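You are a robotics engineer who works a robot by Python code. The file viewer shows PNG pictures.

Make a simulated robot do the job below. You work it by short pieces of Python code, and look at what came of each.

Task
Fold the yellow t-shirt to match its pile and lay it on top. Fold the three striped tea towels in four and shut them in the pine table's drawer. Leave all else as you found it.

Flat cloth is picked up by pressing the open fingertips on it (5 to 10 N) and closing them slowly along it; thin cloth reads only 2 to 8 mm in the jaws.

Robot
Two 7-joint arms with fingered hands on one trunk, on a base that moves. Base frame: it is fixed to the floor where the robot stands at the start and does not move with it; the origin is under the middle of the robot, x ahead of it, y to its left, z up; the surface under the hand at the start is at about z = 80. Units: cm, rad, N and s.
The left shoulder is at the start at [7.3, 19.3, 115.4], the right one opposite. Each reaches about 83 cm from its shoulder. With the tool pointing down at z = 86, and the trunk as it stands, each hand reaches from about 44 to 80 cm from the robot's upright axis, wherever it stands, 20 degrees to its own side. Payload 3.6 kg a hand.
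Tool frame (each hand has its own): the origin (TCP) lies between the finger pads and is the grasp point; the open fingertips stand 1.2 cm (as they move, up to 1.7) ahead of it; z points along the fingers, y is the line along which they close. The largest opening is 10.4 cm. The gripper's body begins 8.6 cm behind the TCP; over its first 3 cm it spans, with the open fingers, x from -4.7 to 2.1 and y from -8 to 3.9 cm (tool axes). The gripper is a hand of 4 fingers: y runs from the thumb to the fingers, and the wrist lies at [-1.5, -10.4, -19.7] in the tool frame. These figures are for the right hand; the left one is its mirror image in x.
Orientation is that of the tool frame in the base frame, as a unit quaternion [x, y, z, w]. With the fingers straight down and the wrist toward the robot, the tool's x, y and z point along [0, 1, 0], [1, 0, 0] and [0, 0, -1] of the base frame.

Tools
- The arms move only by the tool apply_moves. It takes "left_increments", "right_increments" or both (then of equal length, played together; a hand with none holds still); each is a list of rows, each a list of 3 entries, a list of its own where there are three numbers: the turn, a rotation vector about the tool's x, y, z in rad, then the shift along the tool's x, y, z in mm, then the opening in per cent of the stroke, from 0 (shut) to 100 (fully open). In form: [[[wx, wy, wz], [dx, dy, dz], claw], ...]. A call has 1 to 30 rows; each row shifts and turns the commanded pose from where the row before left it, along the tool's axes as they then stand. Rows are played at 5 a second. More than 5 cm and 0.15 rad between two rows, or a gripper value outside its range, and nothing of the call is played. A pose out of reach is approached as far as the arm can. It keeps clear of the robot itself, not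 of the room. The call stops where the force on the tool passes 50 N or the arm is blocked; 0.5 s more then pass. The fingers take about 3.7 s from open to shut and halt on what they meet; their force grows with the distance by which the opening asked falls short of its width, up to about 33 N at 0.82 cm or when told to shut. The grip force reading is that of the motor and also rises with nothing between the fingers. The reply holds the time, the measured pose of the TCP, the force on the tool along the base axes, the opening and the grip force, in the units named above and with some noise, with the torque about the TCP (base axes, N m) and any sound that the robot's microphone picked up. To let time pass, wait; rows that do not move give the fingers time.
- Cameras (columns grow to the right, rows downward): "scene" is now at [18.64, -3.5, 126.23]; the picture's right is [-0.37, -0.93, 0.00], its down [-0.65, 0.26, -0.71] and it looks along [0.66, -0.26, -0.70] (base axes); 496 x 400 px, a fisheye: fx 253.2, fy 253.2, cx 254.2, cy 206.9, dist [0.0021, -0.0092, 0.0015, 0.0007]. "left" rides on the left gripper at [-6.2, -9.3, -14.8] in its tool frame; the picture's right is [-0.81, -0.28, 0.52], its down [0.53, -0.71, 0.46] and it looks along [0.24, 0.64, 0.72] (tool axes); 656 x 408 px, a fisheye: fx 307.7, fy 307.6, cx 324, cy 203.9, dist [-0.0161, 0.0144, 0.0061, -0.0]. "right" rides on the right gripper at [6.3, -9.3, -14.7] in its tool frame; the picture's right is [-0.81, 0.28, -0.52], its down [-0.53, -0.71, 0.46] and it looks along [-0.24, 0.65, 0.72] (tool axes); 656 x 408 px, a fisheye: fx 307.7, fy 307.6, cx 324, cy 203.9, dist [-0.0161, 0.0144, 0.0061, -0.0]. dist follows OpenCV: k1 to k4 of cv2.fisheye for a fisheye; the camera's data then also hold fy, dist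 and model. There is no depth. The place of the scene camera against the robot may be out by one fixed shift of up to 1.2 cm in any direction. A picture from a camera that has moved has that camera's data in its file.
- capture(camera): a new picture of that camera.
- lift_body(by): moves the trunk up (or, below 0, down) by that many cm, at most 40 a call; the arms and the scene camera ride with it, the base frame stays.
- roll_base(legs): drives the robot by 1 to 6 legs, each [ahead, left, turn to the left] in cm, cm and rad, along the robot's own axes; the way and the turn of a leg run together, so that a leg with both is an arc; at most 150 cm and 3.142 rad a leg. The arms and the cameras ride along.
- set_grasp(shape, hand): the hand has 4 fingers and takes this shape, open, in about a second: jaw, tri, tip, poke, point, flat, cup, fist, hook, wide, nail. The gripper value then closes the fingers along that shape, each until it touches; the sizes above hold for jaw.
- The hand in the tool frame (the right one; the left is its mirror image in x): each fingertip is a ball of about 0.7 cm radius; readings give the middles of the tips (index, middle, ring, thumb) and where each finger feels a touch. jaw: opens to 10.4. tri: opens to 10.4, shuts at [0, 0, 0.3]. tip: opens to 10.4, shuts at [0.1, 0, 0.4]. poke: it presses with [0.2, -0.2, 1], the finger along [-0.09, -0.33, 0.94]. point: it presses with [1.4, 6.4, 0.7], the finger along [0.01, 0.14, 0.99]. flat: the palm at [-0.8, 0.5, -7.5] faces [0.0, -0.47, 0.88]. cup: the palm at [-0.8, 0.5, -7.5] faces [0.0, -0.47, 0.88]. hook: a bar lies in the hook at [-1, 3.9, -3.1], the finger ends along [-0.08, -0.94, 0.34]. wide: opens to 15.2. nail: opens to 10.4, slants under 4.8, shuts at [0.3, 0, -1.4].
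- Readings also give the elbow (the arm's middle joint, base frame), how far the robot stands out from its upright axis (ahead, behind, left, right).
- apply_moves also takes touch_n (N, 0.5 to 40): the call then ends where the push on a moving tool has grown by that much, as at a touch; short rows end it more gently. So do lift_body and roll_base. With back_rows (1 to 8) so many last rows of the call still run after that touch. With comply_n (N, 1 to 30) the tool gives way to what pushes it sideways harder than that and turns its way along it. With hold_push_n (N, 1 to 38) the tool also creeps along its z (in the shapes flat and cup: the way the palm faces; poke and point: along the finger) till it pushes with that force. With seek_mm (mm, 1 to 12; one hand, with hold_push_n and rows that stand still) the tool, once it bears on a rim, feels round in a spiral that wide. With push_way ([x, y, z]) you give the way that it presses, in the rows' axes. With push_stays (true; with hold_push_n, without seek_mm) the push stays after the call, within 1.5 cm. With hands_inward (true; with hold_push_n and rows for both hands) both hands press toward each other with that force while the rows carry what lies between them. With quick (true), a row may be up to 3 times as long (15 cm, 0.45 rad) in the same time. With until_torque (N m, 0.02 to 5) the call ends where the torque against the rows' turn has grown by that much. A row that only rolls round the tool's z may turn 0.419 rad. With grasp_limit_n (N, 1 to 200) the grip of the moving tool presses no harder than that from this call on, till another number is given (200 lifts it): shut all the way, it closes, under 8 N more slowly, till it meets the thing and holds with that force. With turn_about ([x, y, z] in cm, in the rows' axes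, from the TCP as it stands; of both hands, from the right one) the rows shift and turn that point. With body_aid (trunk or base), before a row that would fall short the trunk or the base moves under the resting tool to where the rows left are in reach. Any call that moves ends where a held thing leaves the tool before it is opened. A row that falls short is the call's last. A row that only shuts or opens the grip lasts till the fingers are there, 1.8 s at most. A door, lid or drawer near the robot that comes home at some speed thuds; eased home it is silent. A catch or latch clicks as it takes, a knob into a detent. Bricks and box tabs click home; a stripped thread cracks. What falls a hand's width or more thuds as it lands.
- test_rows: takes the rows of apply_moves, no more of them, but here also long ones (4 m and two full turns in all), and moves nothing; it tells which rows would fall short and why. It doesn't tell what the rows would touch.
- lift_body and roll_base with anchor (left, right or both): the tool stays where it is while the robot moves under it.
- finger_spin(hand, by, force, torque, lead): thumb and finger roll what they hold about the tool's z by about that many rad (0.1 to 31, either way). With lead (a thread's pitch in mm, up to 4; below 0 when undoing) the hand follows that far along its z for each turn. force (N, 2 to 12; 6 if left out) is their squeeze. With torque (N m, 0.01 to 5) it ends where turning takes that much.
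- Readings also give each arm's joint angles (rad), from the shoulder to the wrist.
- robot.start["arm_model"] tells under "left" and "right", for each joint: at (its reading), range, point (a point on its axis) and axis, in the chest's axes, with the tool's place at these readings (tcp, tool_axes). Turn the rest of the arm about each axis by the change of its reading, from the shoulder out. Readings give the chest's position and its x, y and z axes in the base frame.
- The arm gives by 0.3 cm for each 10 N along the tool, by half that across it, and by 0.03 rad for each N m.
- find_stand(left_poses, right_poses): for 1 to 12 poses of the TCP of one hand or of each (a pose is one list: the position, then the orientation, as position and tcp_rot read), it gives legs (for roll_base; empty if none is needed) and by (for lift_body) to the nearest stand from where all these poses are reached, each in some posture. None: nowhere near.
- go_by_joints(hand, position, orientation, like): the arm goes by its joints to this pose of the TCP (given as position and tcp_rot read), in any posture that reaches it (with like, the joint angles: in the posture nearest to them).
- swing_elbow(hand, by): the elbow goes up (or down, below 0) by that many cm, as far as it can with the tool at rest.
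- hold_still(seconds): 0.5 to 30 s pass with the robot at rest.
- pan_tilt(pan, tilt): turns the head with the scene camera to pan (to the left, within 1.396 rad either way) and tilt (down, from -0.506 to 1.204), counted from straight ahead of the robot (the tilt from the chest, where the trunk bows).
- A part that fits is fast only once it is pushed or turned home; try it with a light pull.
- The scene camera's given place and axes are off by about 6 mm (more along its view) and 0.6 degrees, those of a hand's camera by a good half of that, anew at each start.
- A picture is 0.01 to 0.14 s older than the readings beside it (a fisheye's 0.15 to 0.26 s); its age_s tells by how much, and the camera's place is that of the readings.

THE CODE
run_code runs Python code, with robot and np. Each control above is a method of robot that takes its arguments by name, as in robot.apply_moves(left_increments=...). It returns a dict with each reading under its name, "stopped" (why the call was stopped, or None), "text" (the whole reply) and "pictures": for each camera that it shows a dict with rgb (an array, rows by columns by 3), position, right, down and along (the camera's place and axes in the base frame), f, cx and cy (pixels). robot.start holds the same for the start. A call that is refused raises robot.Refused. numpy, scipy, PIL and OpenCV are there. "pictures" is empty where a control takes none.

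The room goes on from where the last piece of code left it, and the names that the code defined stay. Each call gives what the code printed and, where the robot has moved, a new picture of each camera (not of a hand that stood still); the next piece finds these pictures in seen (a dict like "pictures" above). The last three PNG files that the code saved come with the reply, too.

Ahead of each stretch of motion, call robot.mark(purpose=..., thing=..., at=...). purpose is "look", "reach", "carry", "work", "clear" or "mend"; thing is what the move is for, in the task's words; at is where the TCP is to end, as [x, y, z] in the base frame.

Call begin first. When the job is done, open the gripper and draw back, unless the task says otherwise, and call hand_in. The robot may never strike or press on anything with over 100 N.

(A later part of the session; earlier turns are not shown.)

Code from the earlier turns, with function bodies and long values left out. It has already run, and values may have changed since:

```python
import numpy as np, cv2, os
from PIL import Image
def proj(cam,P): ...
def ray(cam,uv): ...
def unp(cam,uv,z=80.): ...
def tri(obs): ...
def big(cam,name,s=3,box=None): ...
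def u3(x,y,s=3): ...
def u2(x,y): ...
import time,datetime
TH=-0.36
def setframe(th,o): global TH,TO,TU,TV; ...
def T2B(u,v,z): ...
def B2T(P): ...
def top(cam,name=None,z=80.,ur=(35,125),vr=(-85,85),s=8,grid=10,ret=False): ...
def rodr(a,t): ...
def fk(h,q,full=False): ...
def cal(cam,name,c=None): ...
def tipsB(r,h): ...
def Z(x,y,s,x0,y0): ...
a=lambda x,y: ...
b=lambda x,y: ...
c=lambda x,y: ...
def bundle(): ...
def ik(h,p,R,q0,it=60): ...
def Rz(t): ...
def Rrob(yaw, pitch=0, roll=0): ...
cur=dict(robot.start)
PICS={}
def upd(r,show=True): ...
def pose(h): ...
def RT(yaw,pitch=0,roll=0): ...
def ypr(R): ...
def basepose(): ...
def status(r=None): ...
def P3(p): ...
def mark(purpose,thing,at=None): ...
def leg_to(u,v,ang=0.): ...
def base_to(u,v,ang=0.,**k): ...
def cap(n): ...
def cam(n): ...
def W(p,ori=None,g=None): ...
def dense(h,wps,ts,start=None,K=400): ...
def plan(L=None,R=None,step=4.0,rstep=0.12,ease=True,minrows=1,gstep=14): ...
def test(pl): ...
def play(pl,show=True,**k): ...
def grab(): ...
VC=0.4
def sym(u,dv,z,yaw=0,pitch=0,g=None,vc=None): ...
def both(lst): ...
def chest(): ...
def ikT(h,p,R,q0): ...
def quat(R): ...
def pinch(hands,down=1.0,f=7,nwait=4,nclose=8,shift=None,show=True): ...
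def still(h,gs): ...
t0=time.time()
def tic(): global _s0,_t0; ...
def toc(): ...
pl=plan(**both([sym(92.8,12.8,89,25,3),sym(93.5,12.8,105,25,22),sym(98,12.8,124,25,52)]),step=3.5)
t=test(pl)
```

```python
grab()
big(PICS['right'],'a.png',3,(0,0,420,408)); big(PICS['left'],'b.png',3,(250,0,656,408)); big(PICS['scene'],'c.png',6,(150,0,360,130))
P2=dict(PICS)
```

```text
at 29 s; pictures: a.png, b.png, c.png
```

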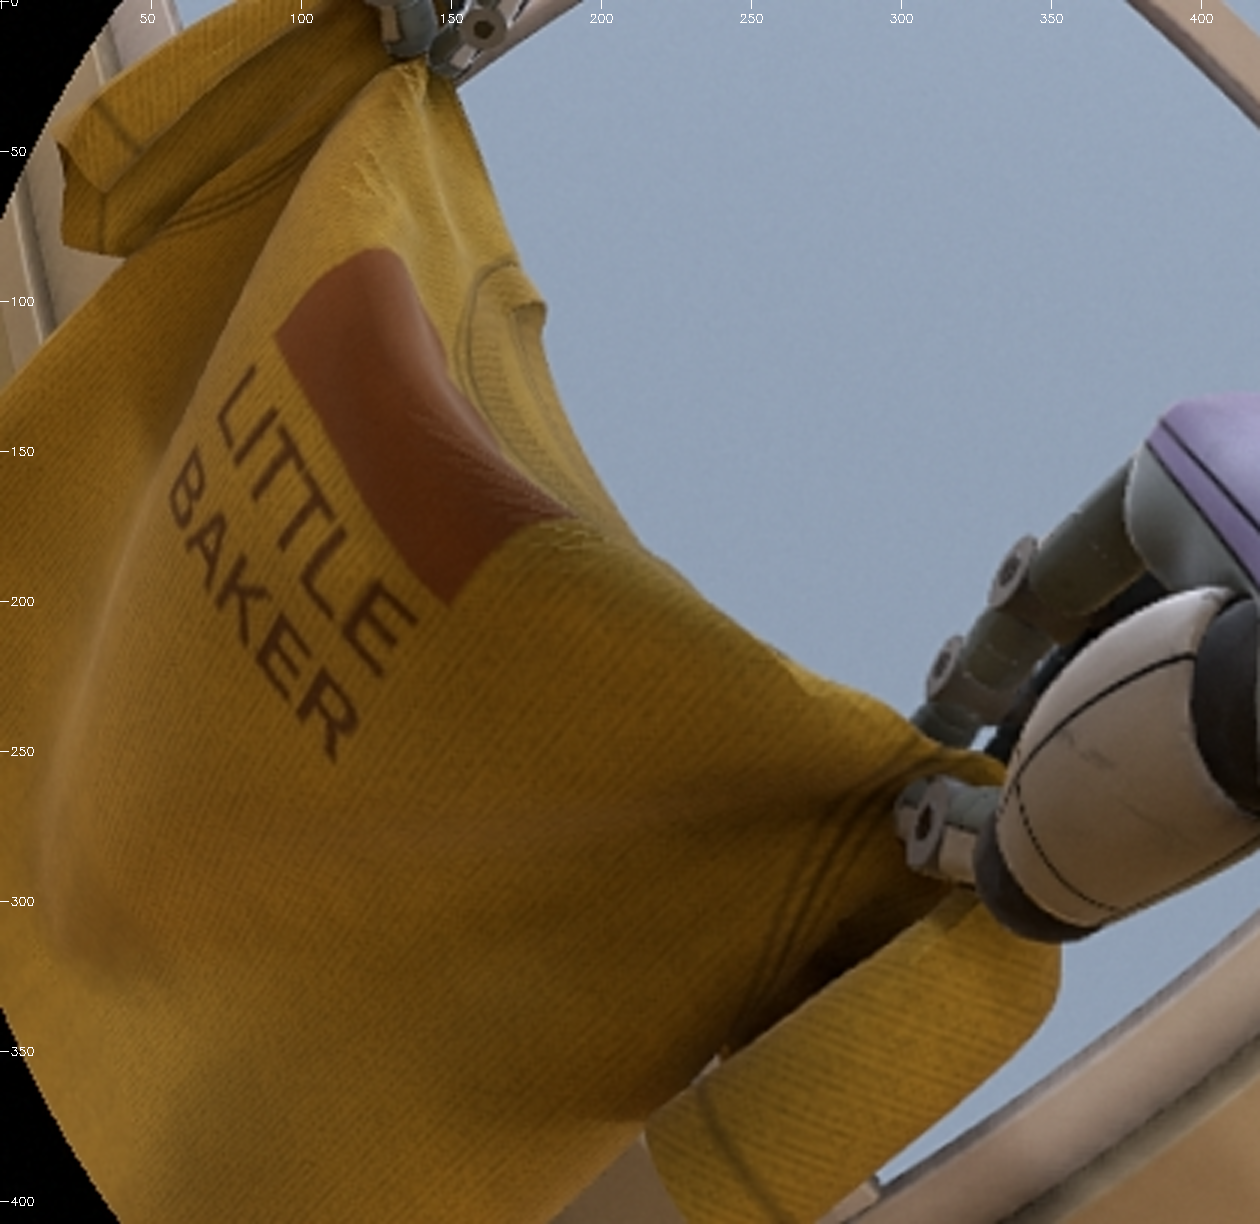

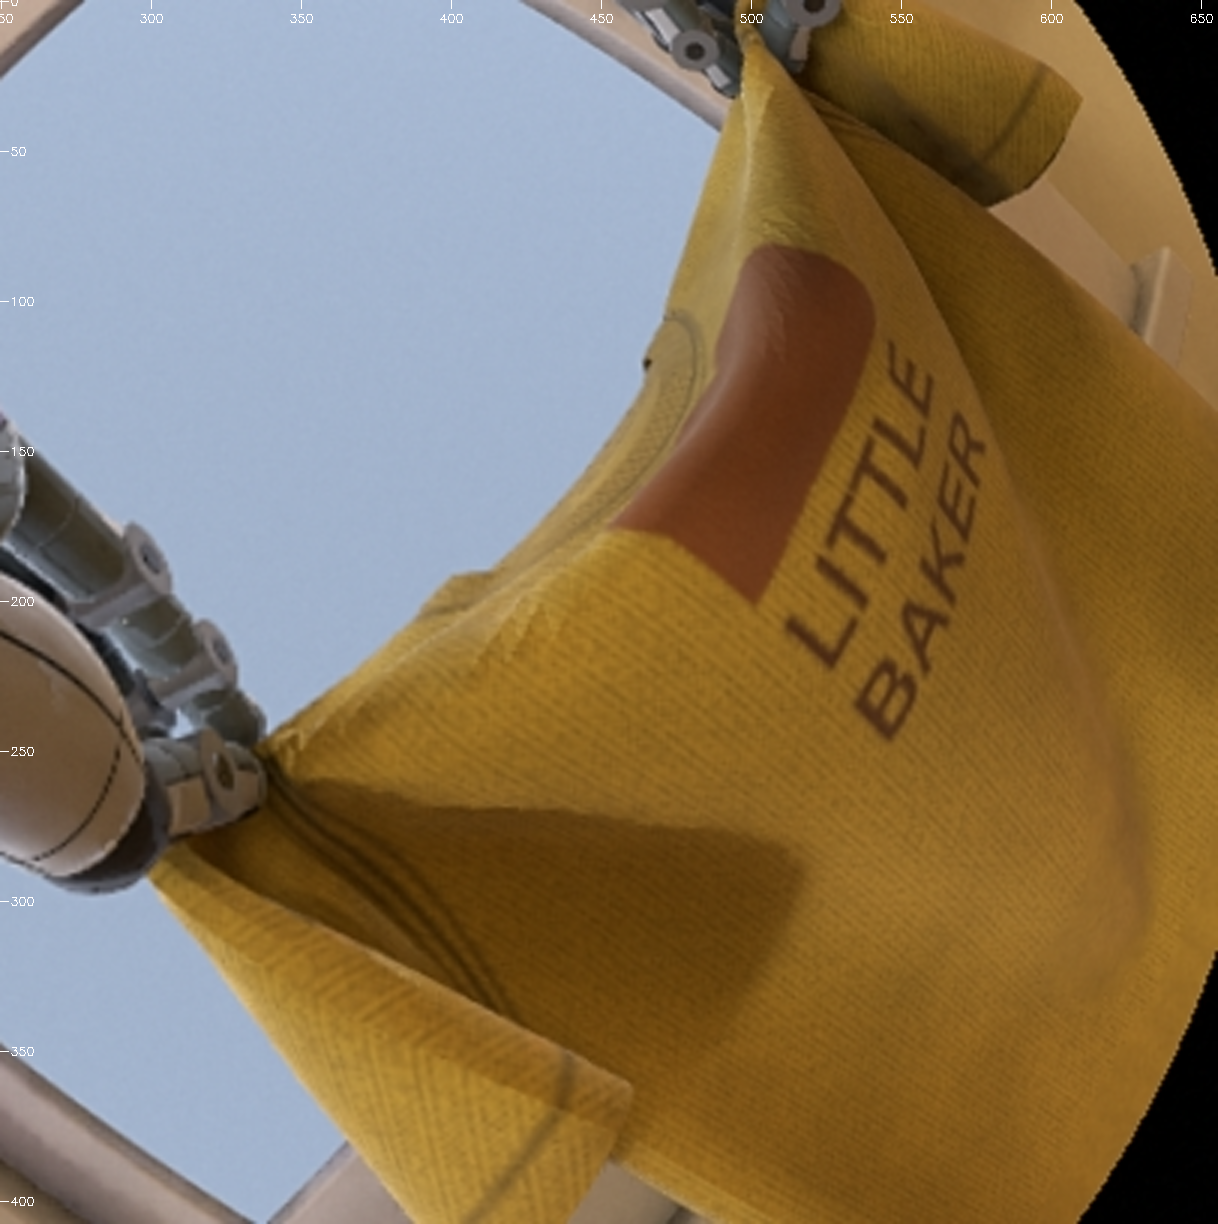

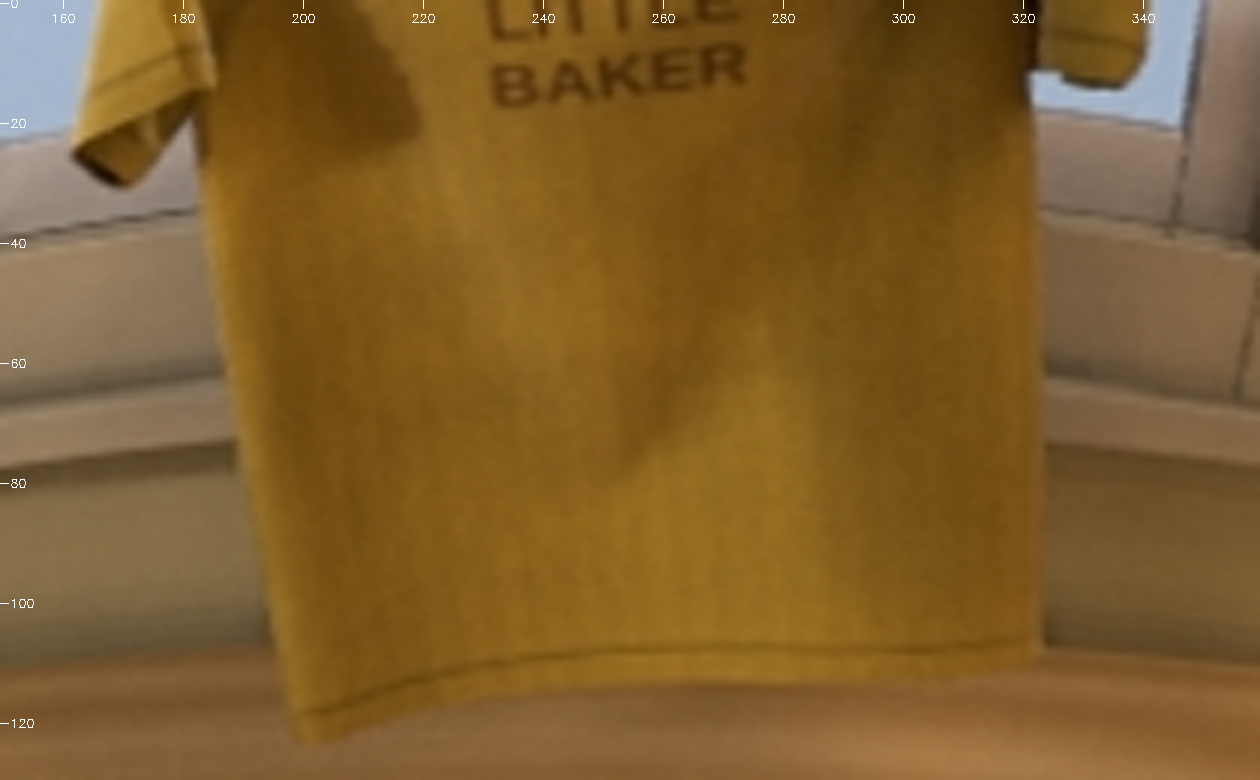

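```python
tic()
mark('work','yellow t-shirt',(62,VC+12.8,83))
pl=plan(**both([sym(96,12.8,117,27,36),sym(86,12.8,106,30,15),sym(76,12.8,96.5,33,0)]),step=3.0); t=test(pl)
if 'short' not in t['text']: play(pl)
toc()
```

```text
rows 14 | every row is in reach
left fingertips at the last pose, as now bent (base frame): [[75.8, -15.4, 96.1], [76.8, -13.9, 96.5], [78.1, -12.8, 96.6], [75.4, -14.2, 96.5]]
right fingertips at the last pose, as now bent (base frame): [[67.9, -37.1, 96.0], [68.3, -38.7, 96.1], [68.3, -40.5, 96.3], [66.6, -38.0, 96.4]]
  L [75.9 13.1 96.6] ypr [-33.  -0.  -0.] w 0.21 gf 33.0 F [ 0.1 -0.2  0. ] q [1.55, 0.87, -0.89, 2.09, 1.1, -1.38, 0.47] elb [ 52.  42. 106.]
  R [ 76.1 -12.3  96.4] ypr [33.  0.  0.] w 0.95 gf 12.2 F [-0.1  0.3  0.1] q [1.58, 0.89, -0.93, 2.08, 1.12, -1.34, 0.47] elb [ 52. -42. 107.]
  base [ 2.5803e+01  2.7600e-01 -1.0000e-03] t 33.0 chest [ 31.    0.4 116.4]
wall 119 s for sim 4.0 s; now 02:49
at 33 s; pictures: scene, right, left
```

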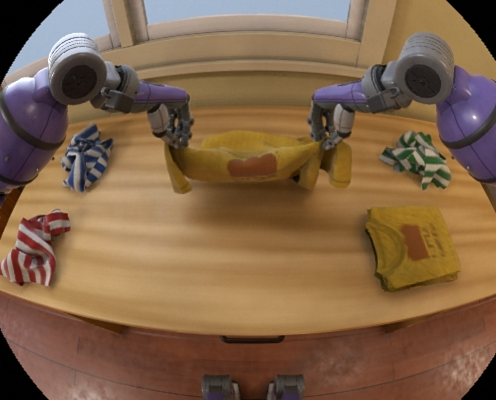

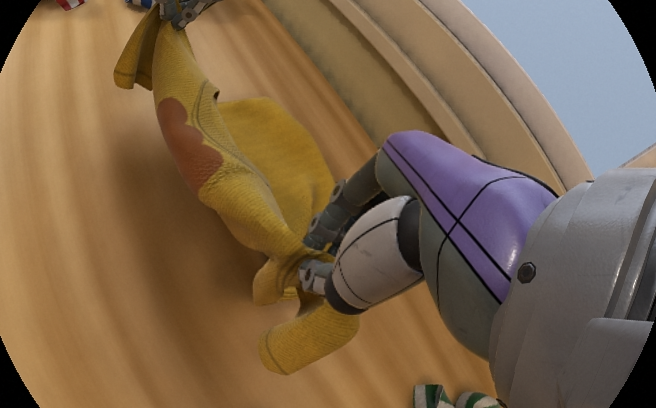

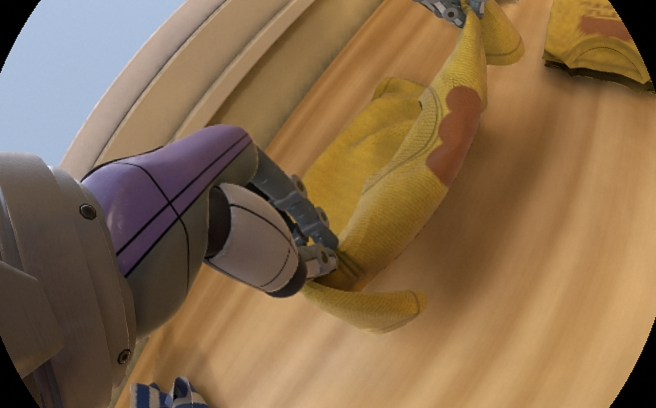

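```python
grab()
def multi(name,ur,vr,s,z=80.,grid=5,cams=('left','scene','right'),axis=1):
    Image.fromarray(np.concatenate([top(cam(n),None,z,ur,vr,s,grid,True) for n in cams],axis)).save(name)
multi('a.png',(65,115),(-25,25),10)
big(PICS['right'],'b.png',3,(80,0,420,408)); big(PICS['left'],'c.png',3,(250,0,600,360))
```

```text
at 33 s; pictures: a.png, b.png, c.png
```

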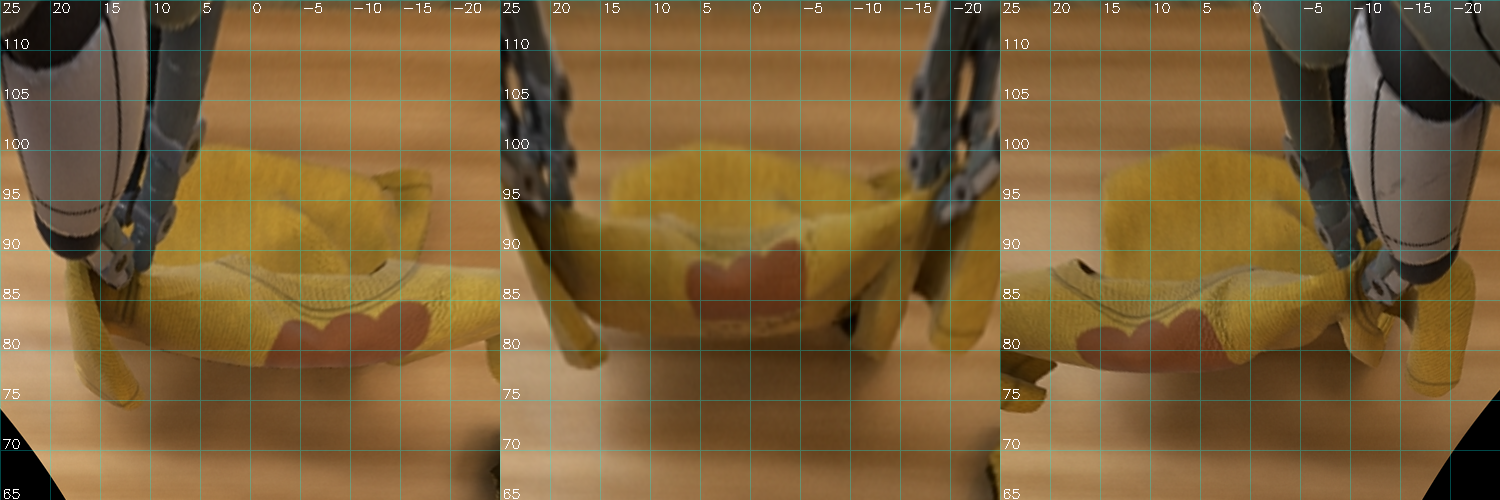

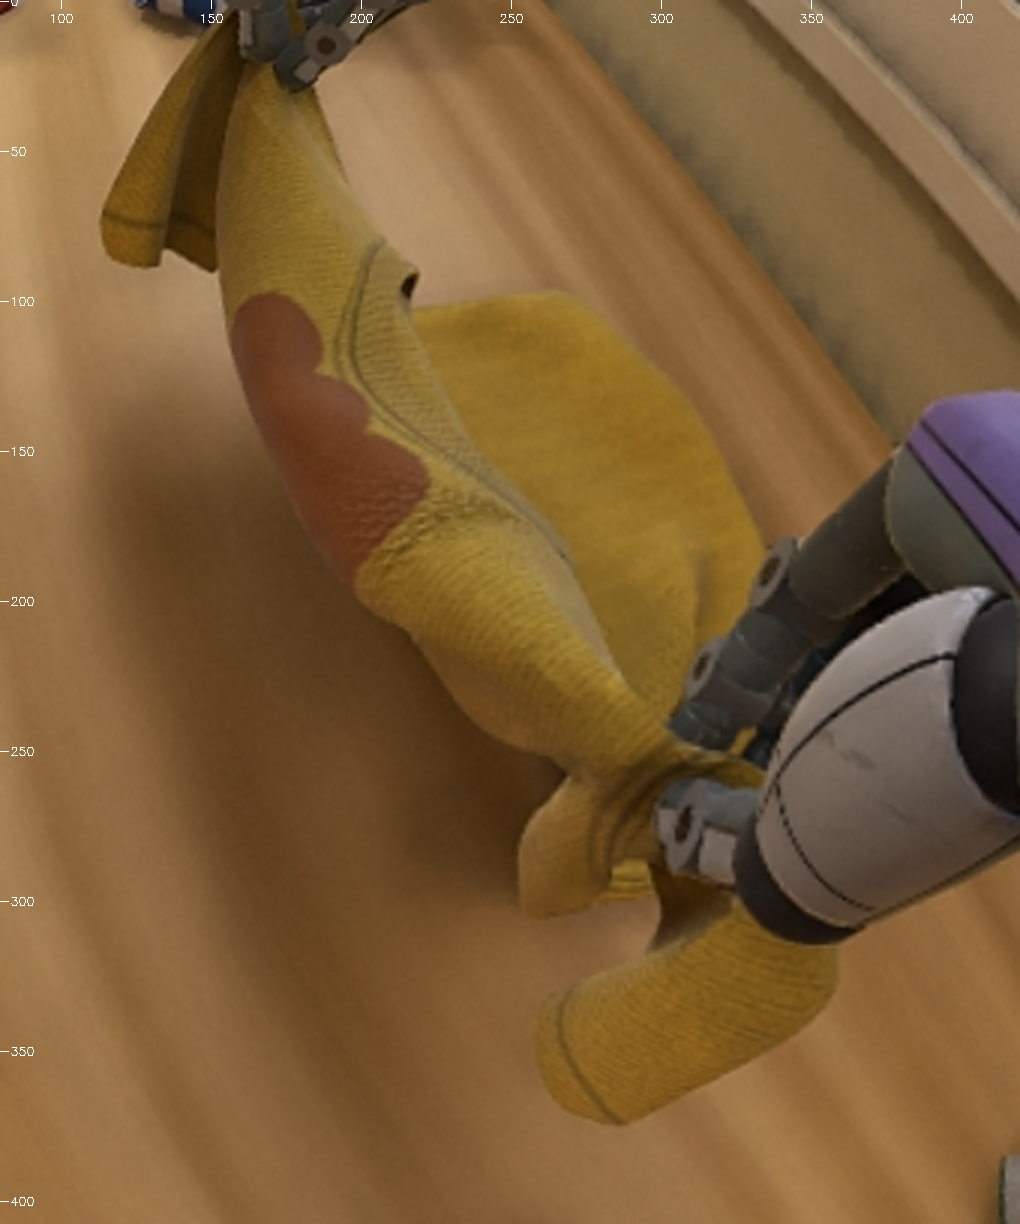

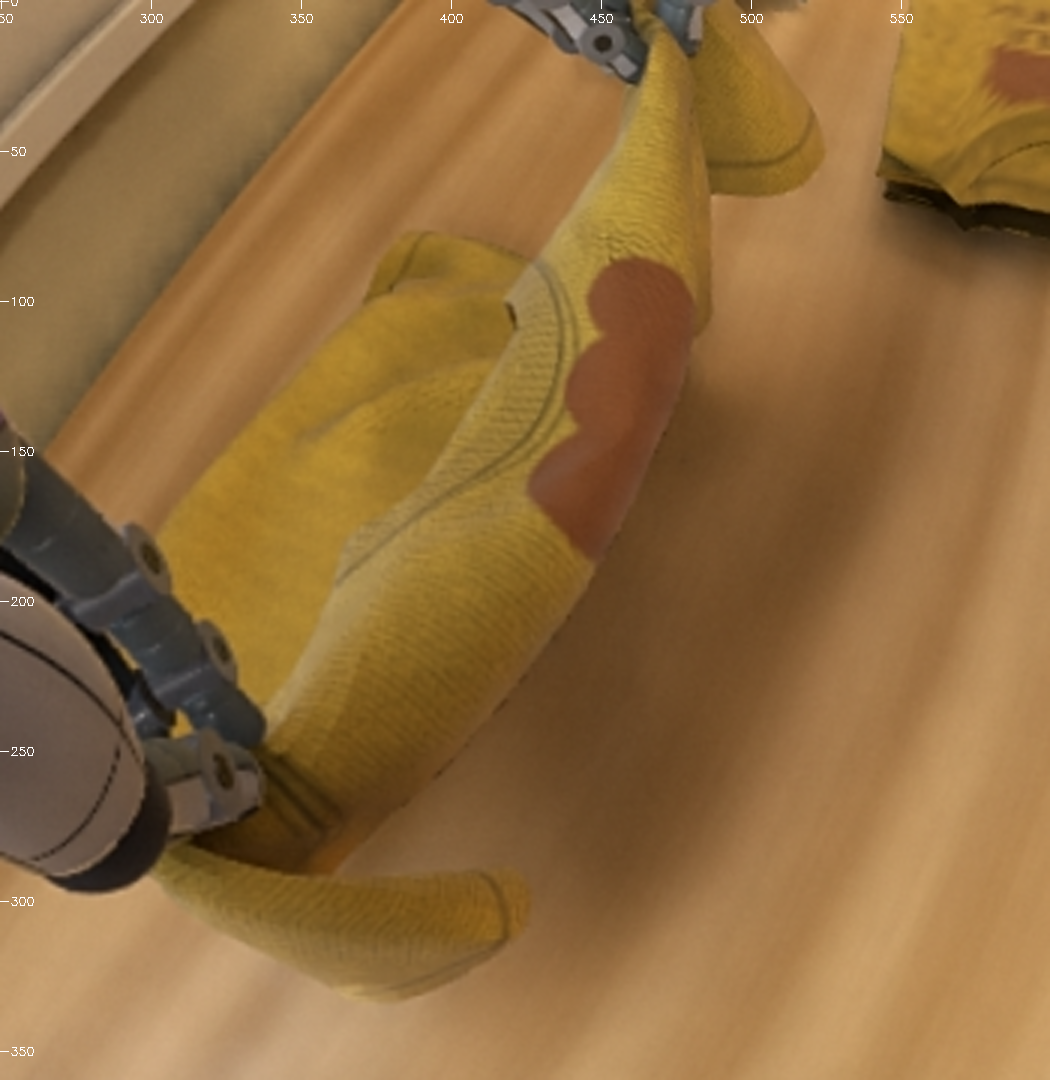

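```python
def T3(**o):
    p,res=tri([(cam(n),uv) for n,uv in o.items()]); print(B2T(p).round(1),[x.tolist() for x in res]); return B2T(p)
T3(scene=(184,191),left=(425,296),right=(124,88))
T3(scene=(340,186),right=(280,372),left=(519,58))
T3(scene=(308,190),right=(257,304))
big(PICS['scene'],'a.png',7,(150,120,365,215))
```

```text
[72.  12.  88.6] [[4.2, -0.7], [-4.7, 6.1], [-3.0, -1.4]]
[ 74.  -17.8  86.9] [[3.1, 1.5], [-3.7, -6.8], [-1.8, -1.4]]
[ 78.6 -12.5  80.2] [[0.8, 0.6], [0.2, -2.0]]
at 33 s; pictures: a.png
```

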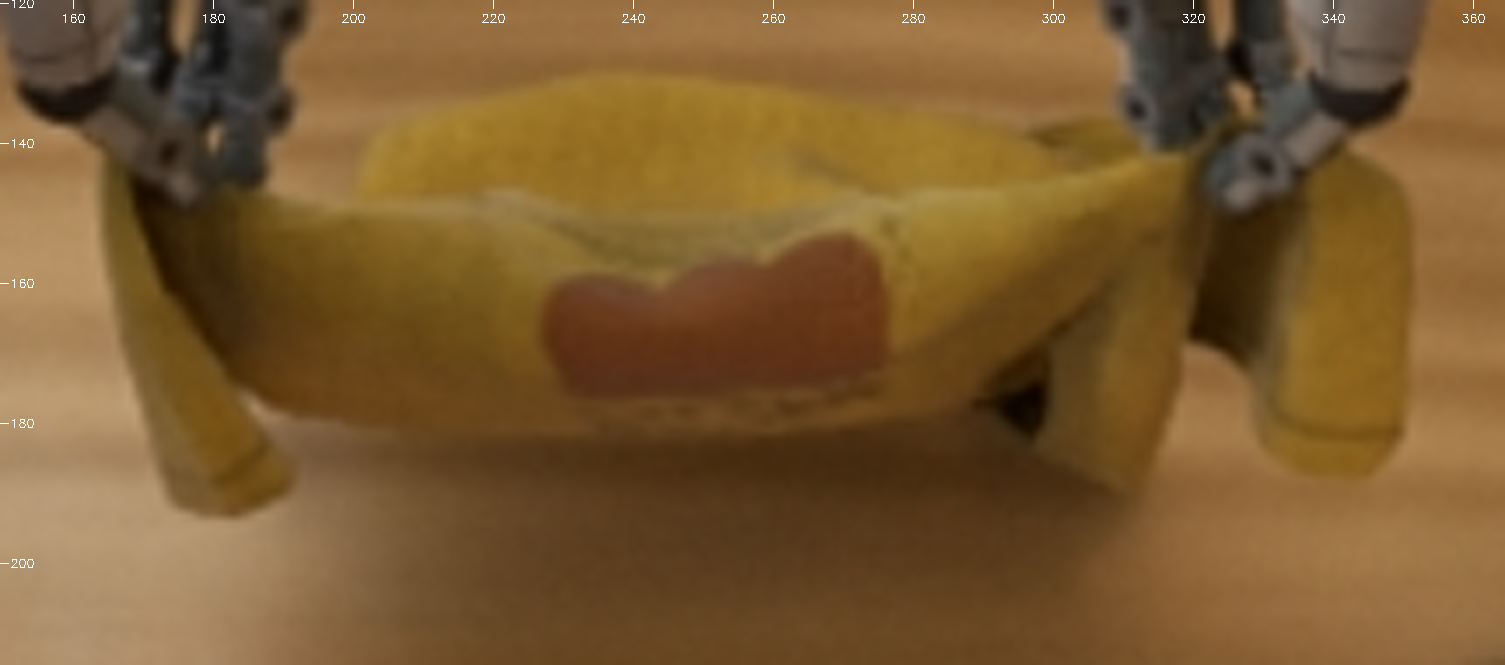

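```python
tic()
mark('work','yellow t-shirt',(58,VC+12.8,83))
base_to(20.5,0.4)
pl=plan(**both([sym(62.5,12.8,92.5,33,0)]),step=2.5); t=test(pl)
if 'short' not in t['text']: play(pl)
toc()
```

```text
L [70.6 13.3 96.6] ypr [-33.  -0.  -0.] w 0.21 gf 33.1 F [-0.1 -0.  -0.1] q [1.55, 0.87, -0.89, 2.08, 1.11, -1.38, 0.46] elb [ 47.  42. 106.]
  R [ 70.7 -12.1  96.4] ypr [33.  0.  0.] w 0.95 gf 12.3 F [-0.4  0.  -0.1] q [1.58, 0.89, -0.93, 2.08, 1.12, -1.34, 0.47] elb [ 47. -41. 107.]
  base [ 1.9972e+01  5.5700e-01 -2.0000e-03] t 35.2 chest [ 25.6   0.6 116.4]
rows 5 | every row is in reach
left fingertips at the last pose, as now bent (base frame): [[63.2, -10.6, 92.0], [64.3, -9.1, 92.3], [65.6, -8.1, 92.5], [62.9, -9.4, 92.4]]
right fingertips at the last pose, as now bent (base frame): [[55.2, -32.5, 92.2], [55.6, -34.0, 92.2], [55.6, -35.9, 92.4], [53.8, -33.3, 92.4]]
  L [62.4 13.2 92.5] ypr [-33.   0.  -0.] w 0.21 gf 32.5 F [ 0.  -0.3  0.1] q [1.36, 1.03, -0.89, 2.4, 0.98, -1.32, 0.64] elb [ 42.  45. 105.]
  R [ 62.4 -12.4  92.5] ypr [33.  0.  0.] w 0.95 gf 12.1 F [-0.3  0.2  0. ] q [1.4, 1.06, -0.93, 2.4, 0.99, -1.29, 0.64] elb [ 42. -45. 106.]
  base [ 1.995e+01  5.590e-01 -2.000e-03] t 37.0 chest [ 25.6   0.6 116.4]
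wall 81 s for sim 4.0 s; now 02:52
at 37 s; pictures: scene, right, left
```

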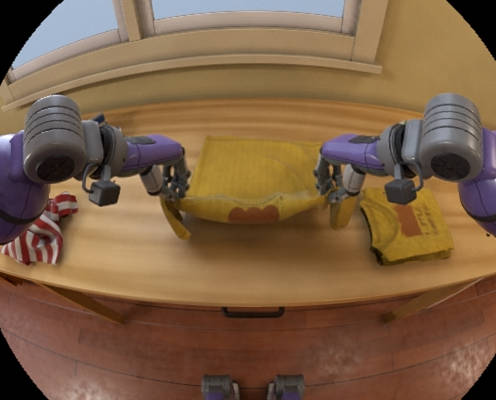

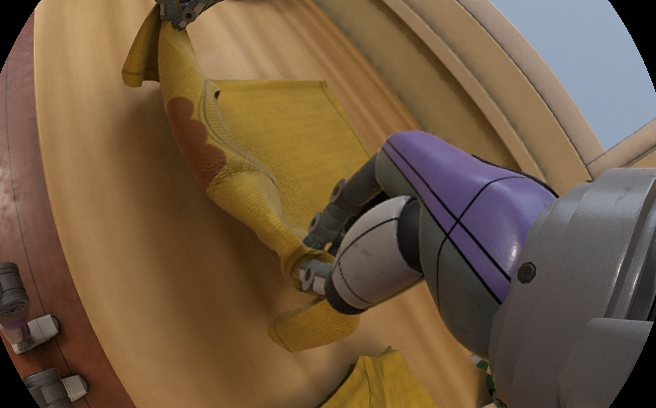

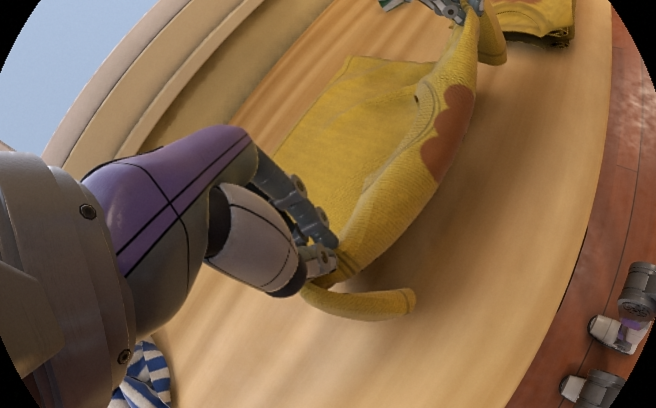

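```python
grab()
multi('a.png',(50,105),(-25,25),10)
T3(scene=(187,238),left=(412,300),right=(130,84))
T3(scene=(338,229),right=(280,340),left=(497,62))
big(PICS['scene'],'b.png',7,(150,125,365,250))
```

```text
[59.2 12.2 84.4] [[0.0, -1.2], [-0.3, 0.4], [-1.8, 1.2]]
[ 62.2 -16.4  82.4] [[-0.2, -2.0], [1.1, 0.1], [3.4, 1.9]]
at 37 s; pictures: a.png, b.png
```

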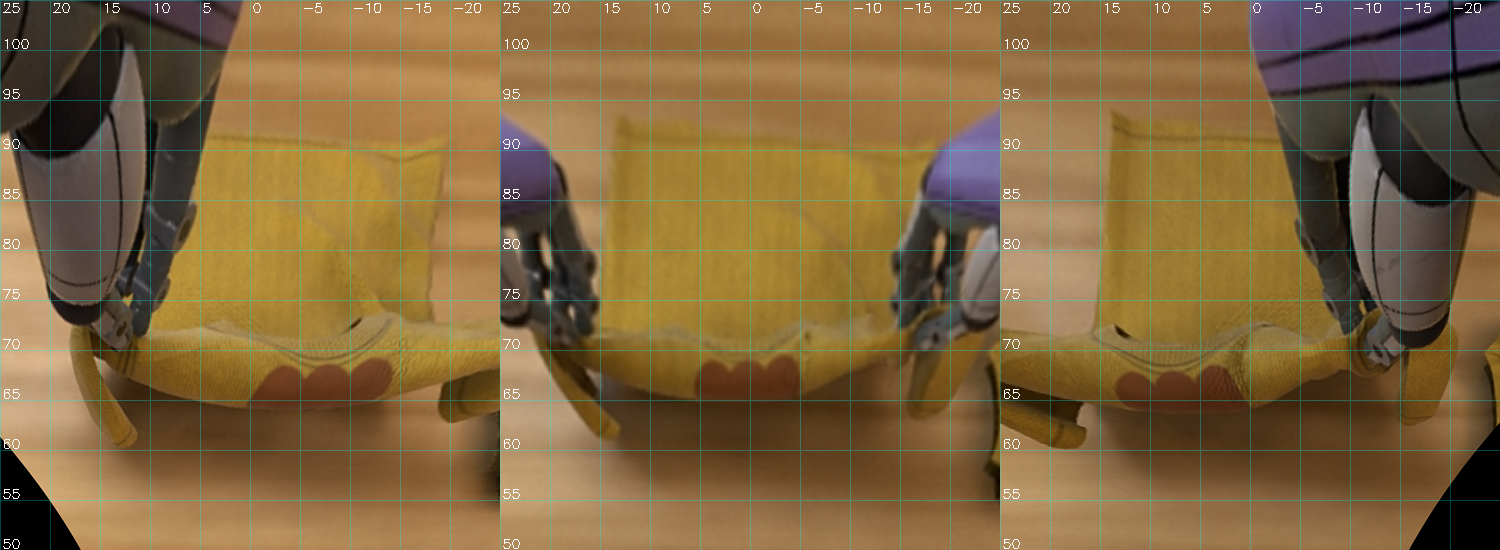

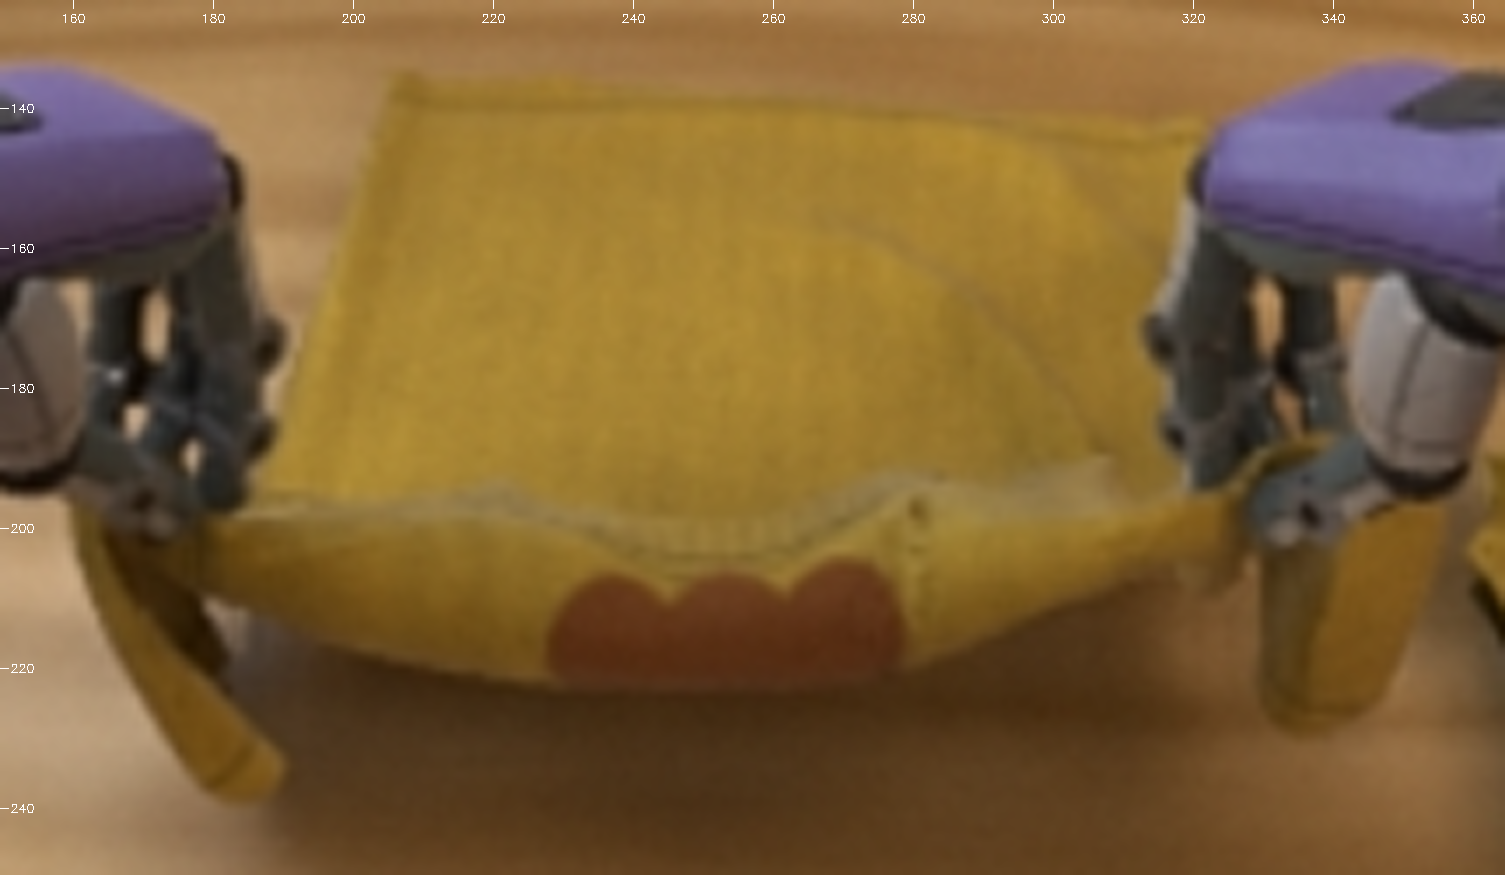

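```python
def RW(yaw,pitch=0,lean=0):  # yaw about z; then world pitch (fingers to +u) and lean (fingers to +v)
    return Rz(TH)@rodr(np.array([1.,0,0]),np.radians(lean))@rodr(np.array([0,1.,0]),-np.radians(pitch))@Rrob(np.radians(yaw))
tic()
mark('work','yellow t-shirt',(57.5,10.5,83.5))
pl=plan(L=[W((61.5,11.5,89.5),RW(-48,0,14)),W((59.5,8,86),RW(-55,0,18)),W((57.5,10.5,83.5),RW(-55,0,15))],
        R=[W((61.5,-12.4,89.5),RW(42,0,-8)),W((59.5,-12,86),RW(48,0,-12)),W((57.3,-14,83.5),RW(48,0,-12))],step=1.8); t=test(pl)
if 'short' not in t['text']: play(pl)
toc()
```

```text
rows 10 | every row is in reach
left fingertips at the last pose, as now bent (base frame): [[57.3, -11.2, 82.7], [58.7, -10.3, 83.3], [60.3, -9.9, 83.8], [57.4, -10.1, 83.4]]
right fingertips at the last pose, as now bent (base frame): [[49.6, -32.1, 82.9], [50.3, -33.6, 83.2], [50.9, -35.2, 83.7], [48.5, -33.2, 83.4]]
  L [57.4 10.5 83.5] ypr [-54. -12.   9.] w 0.15 gf 33.1 F [ 0.1 -0.2 -0.1] q [1.34, 0.87, -1.18, 2.38, 0.8, -1.4, 0.36] elb [ 44.  42. 101.]
  R [ 57.4 -14.   83.5] ypr [47. -9. -8.] w 0.95 gf 11.9 F [-0.1  0.1  0.1] q [1.25, 1.08, -1.12, 2.43, 0.78, -1.25, 0.41] elb [ 40. -45. 104.]
  base [ 1.995e+01  5.590e-01 -2.000e-03] t 40.1 chest [ 25.5   0.6 116.4]
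wall 99 s for sim 3.1 s; now 02:54
at 40 s; pictures: scene, right, left
```

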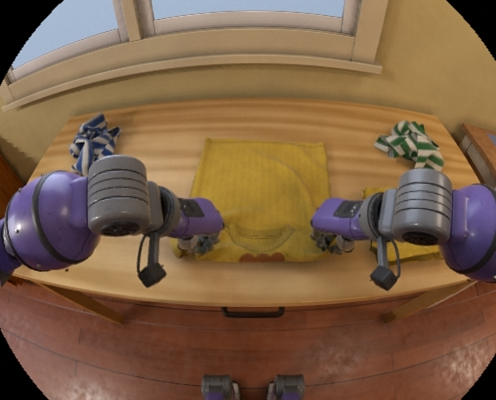

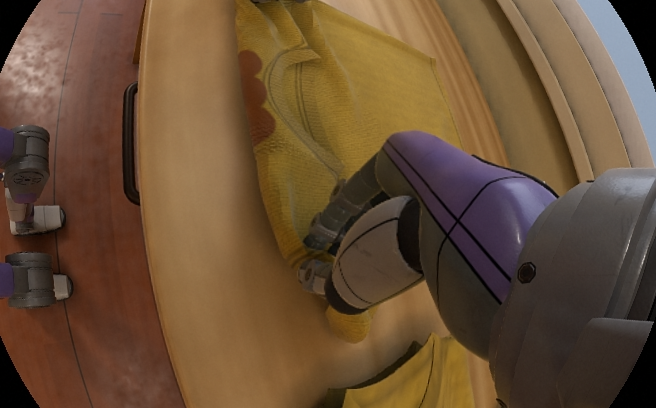

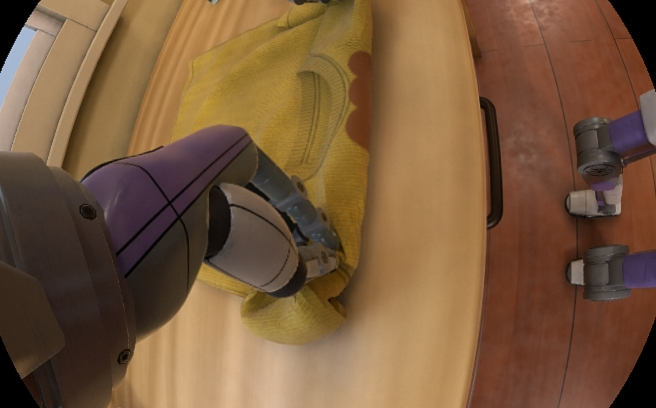

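```python
tic()
mark('clear','yellow t-shirt',(62,18,95))
pl=plan(L=[W((57.2,11,83.8),None,22),W((57.5,12,88),RW(-50,0,8),42),W((63,18,96),RW(-35,0,0),45)],
        R=[W((57.1,-14.4,83.8),None,26),W((57.5,-15,88),RW(45,0,-6),42),W((63,-21,96),RW(35,0,0),45)],step=3.5,gstep=7); t=test(pl)
if 'short' not in t['text']: play(pl)
toc()
```

```text
rows 11 | every row is in reach
left fingertips at the last pose, as now bent (base frame): [[65.5, -6.3, 95.4], [66.6, -4.8, 95.7], [67.9, -3.8, 95.9], [65.2, -5.1, 95.8]]
right fingertips at the last pose, as now bent (base frame): [[52.8, -40.8, 95.7], [53.1, -42.3, 95.7], [53.2, -44.2, 95.9], [51.3, -41.6, 95.9]]
  L [63.1 18.1 96. ] ypr [-35.  -0.  -1.] w 4.62 gf 0.1 F [0. 0. 0.] q [1.43, 1.2, -0.82, 2.34, 1.24, -1.23, 0.45] elb [ 39.  48. 109.]
  R [ 63.1 -21.   96.1] ypr [35. -0. -0.] w 4.52 gf 0.1 F [-0.5 -0.4 -0.2] q [1.44, 1.35, -0.85, 2.31, 1.34, -1.11, 0.32] elb [ 36. -49. 112.]
  base [ 1.995e+01  5.590e-01 -2.000e-03] t 43.2 chest [ 25.6   0.6 116.4]
wall 63 s for sim 3.1 s; now 02:56
at 43 s; pictures: scene, right, left
```

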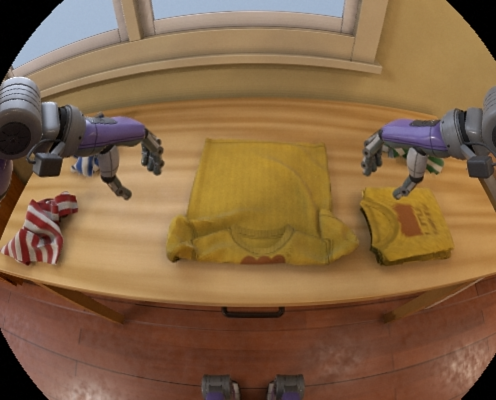

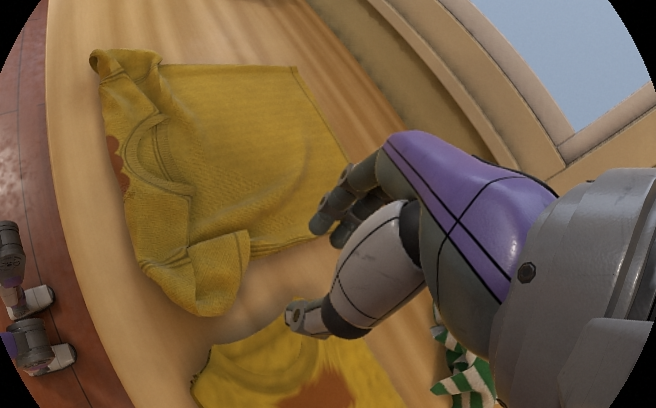

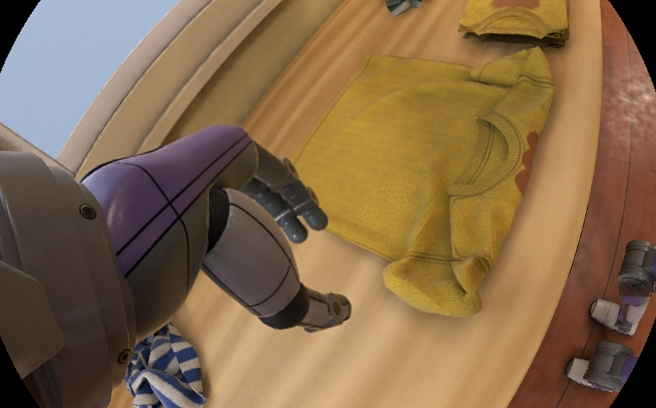

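```python
grab()
multi('a.png',(48,98),(-26,22),10.5,z=80.5)
big(PICS['right'],'b.png',5,(75,35,300,330)); big(PICS['left'],'c.png',5,(360,35,570,330))
```

```text
at 43 s; pictures: a.png, b.png, c.png
```

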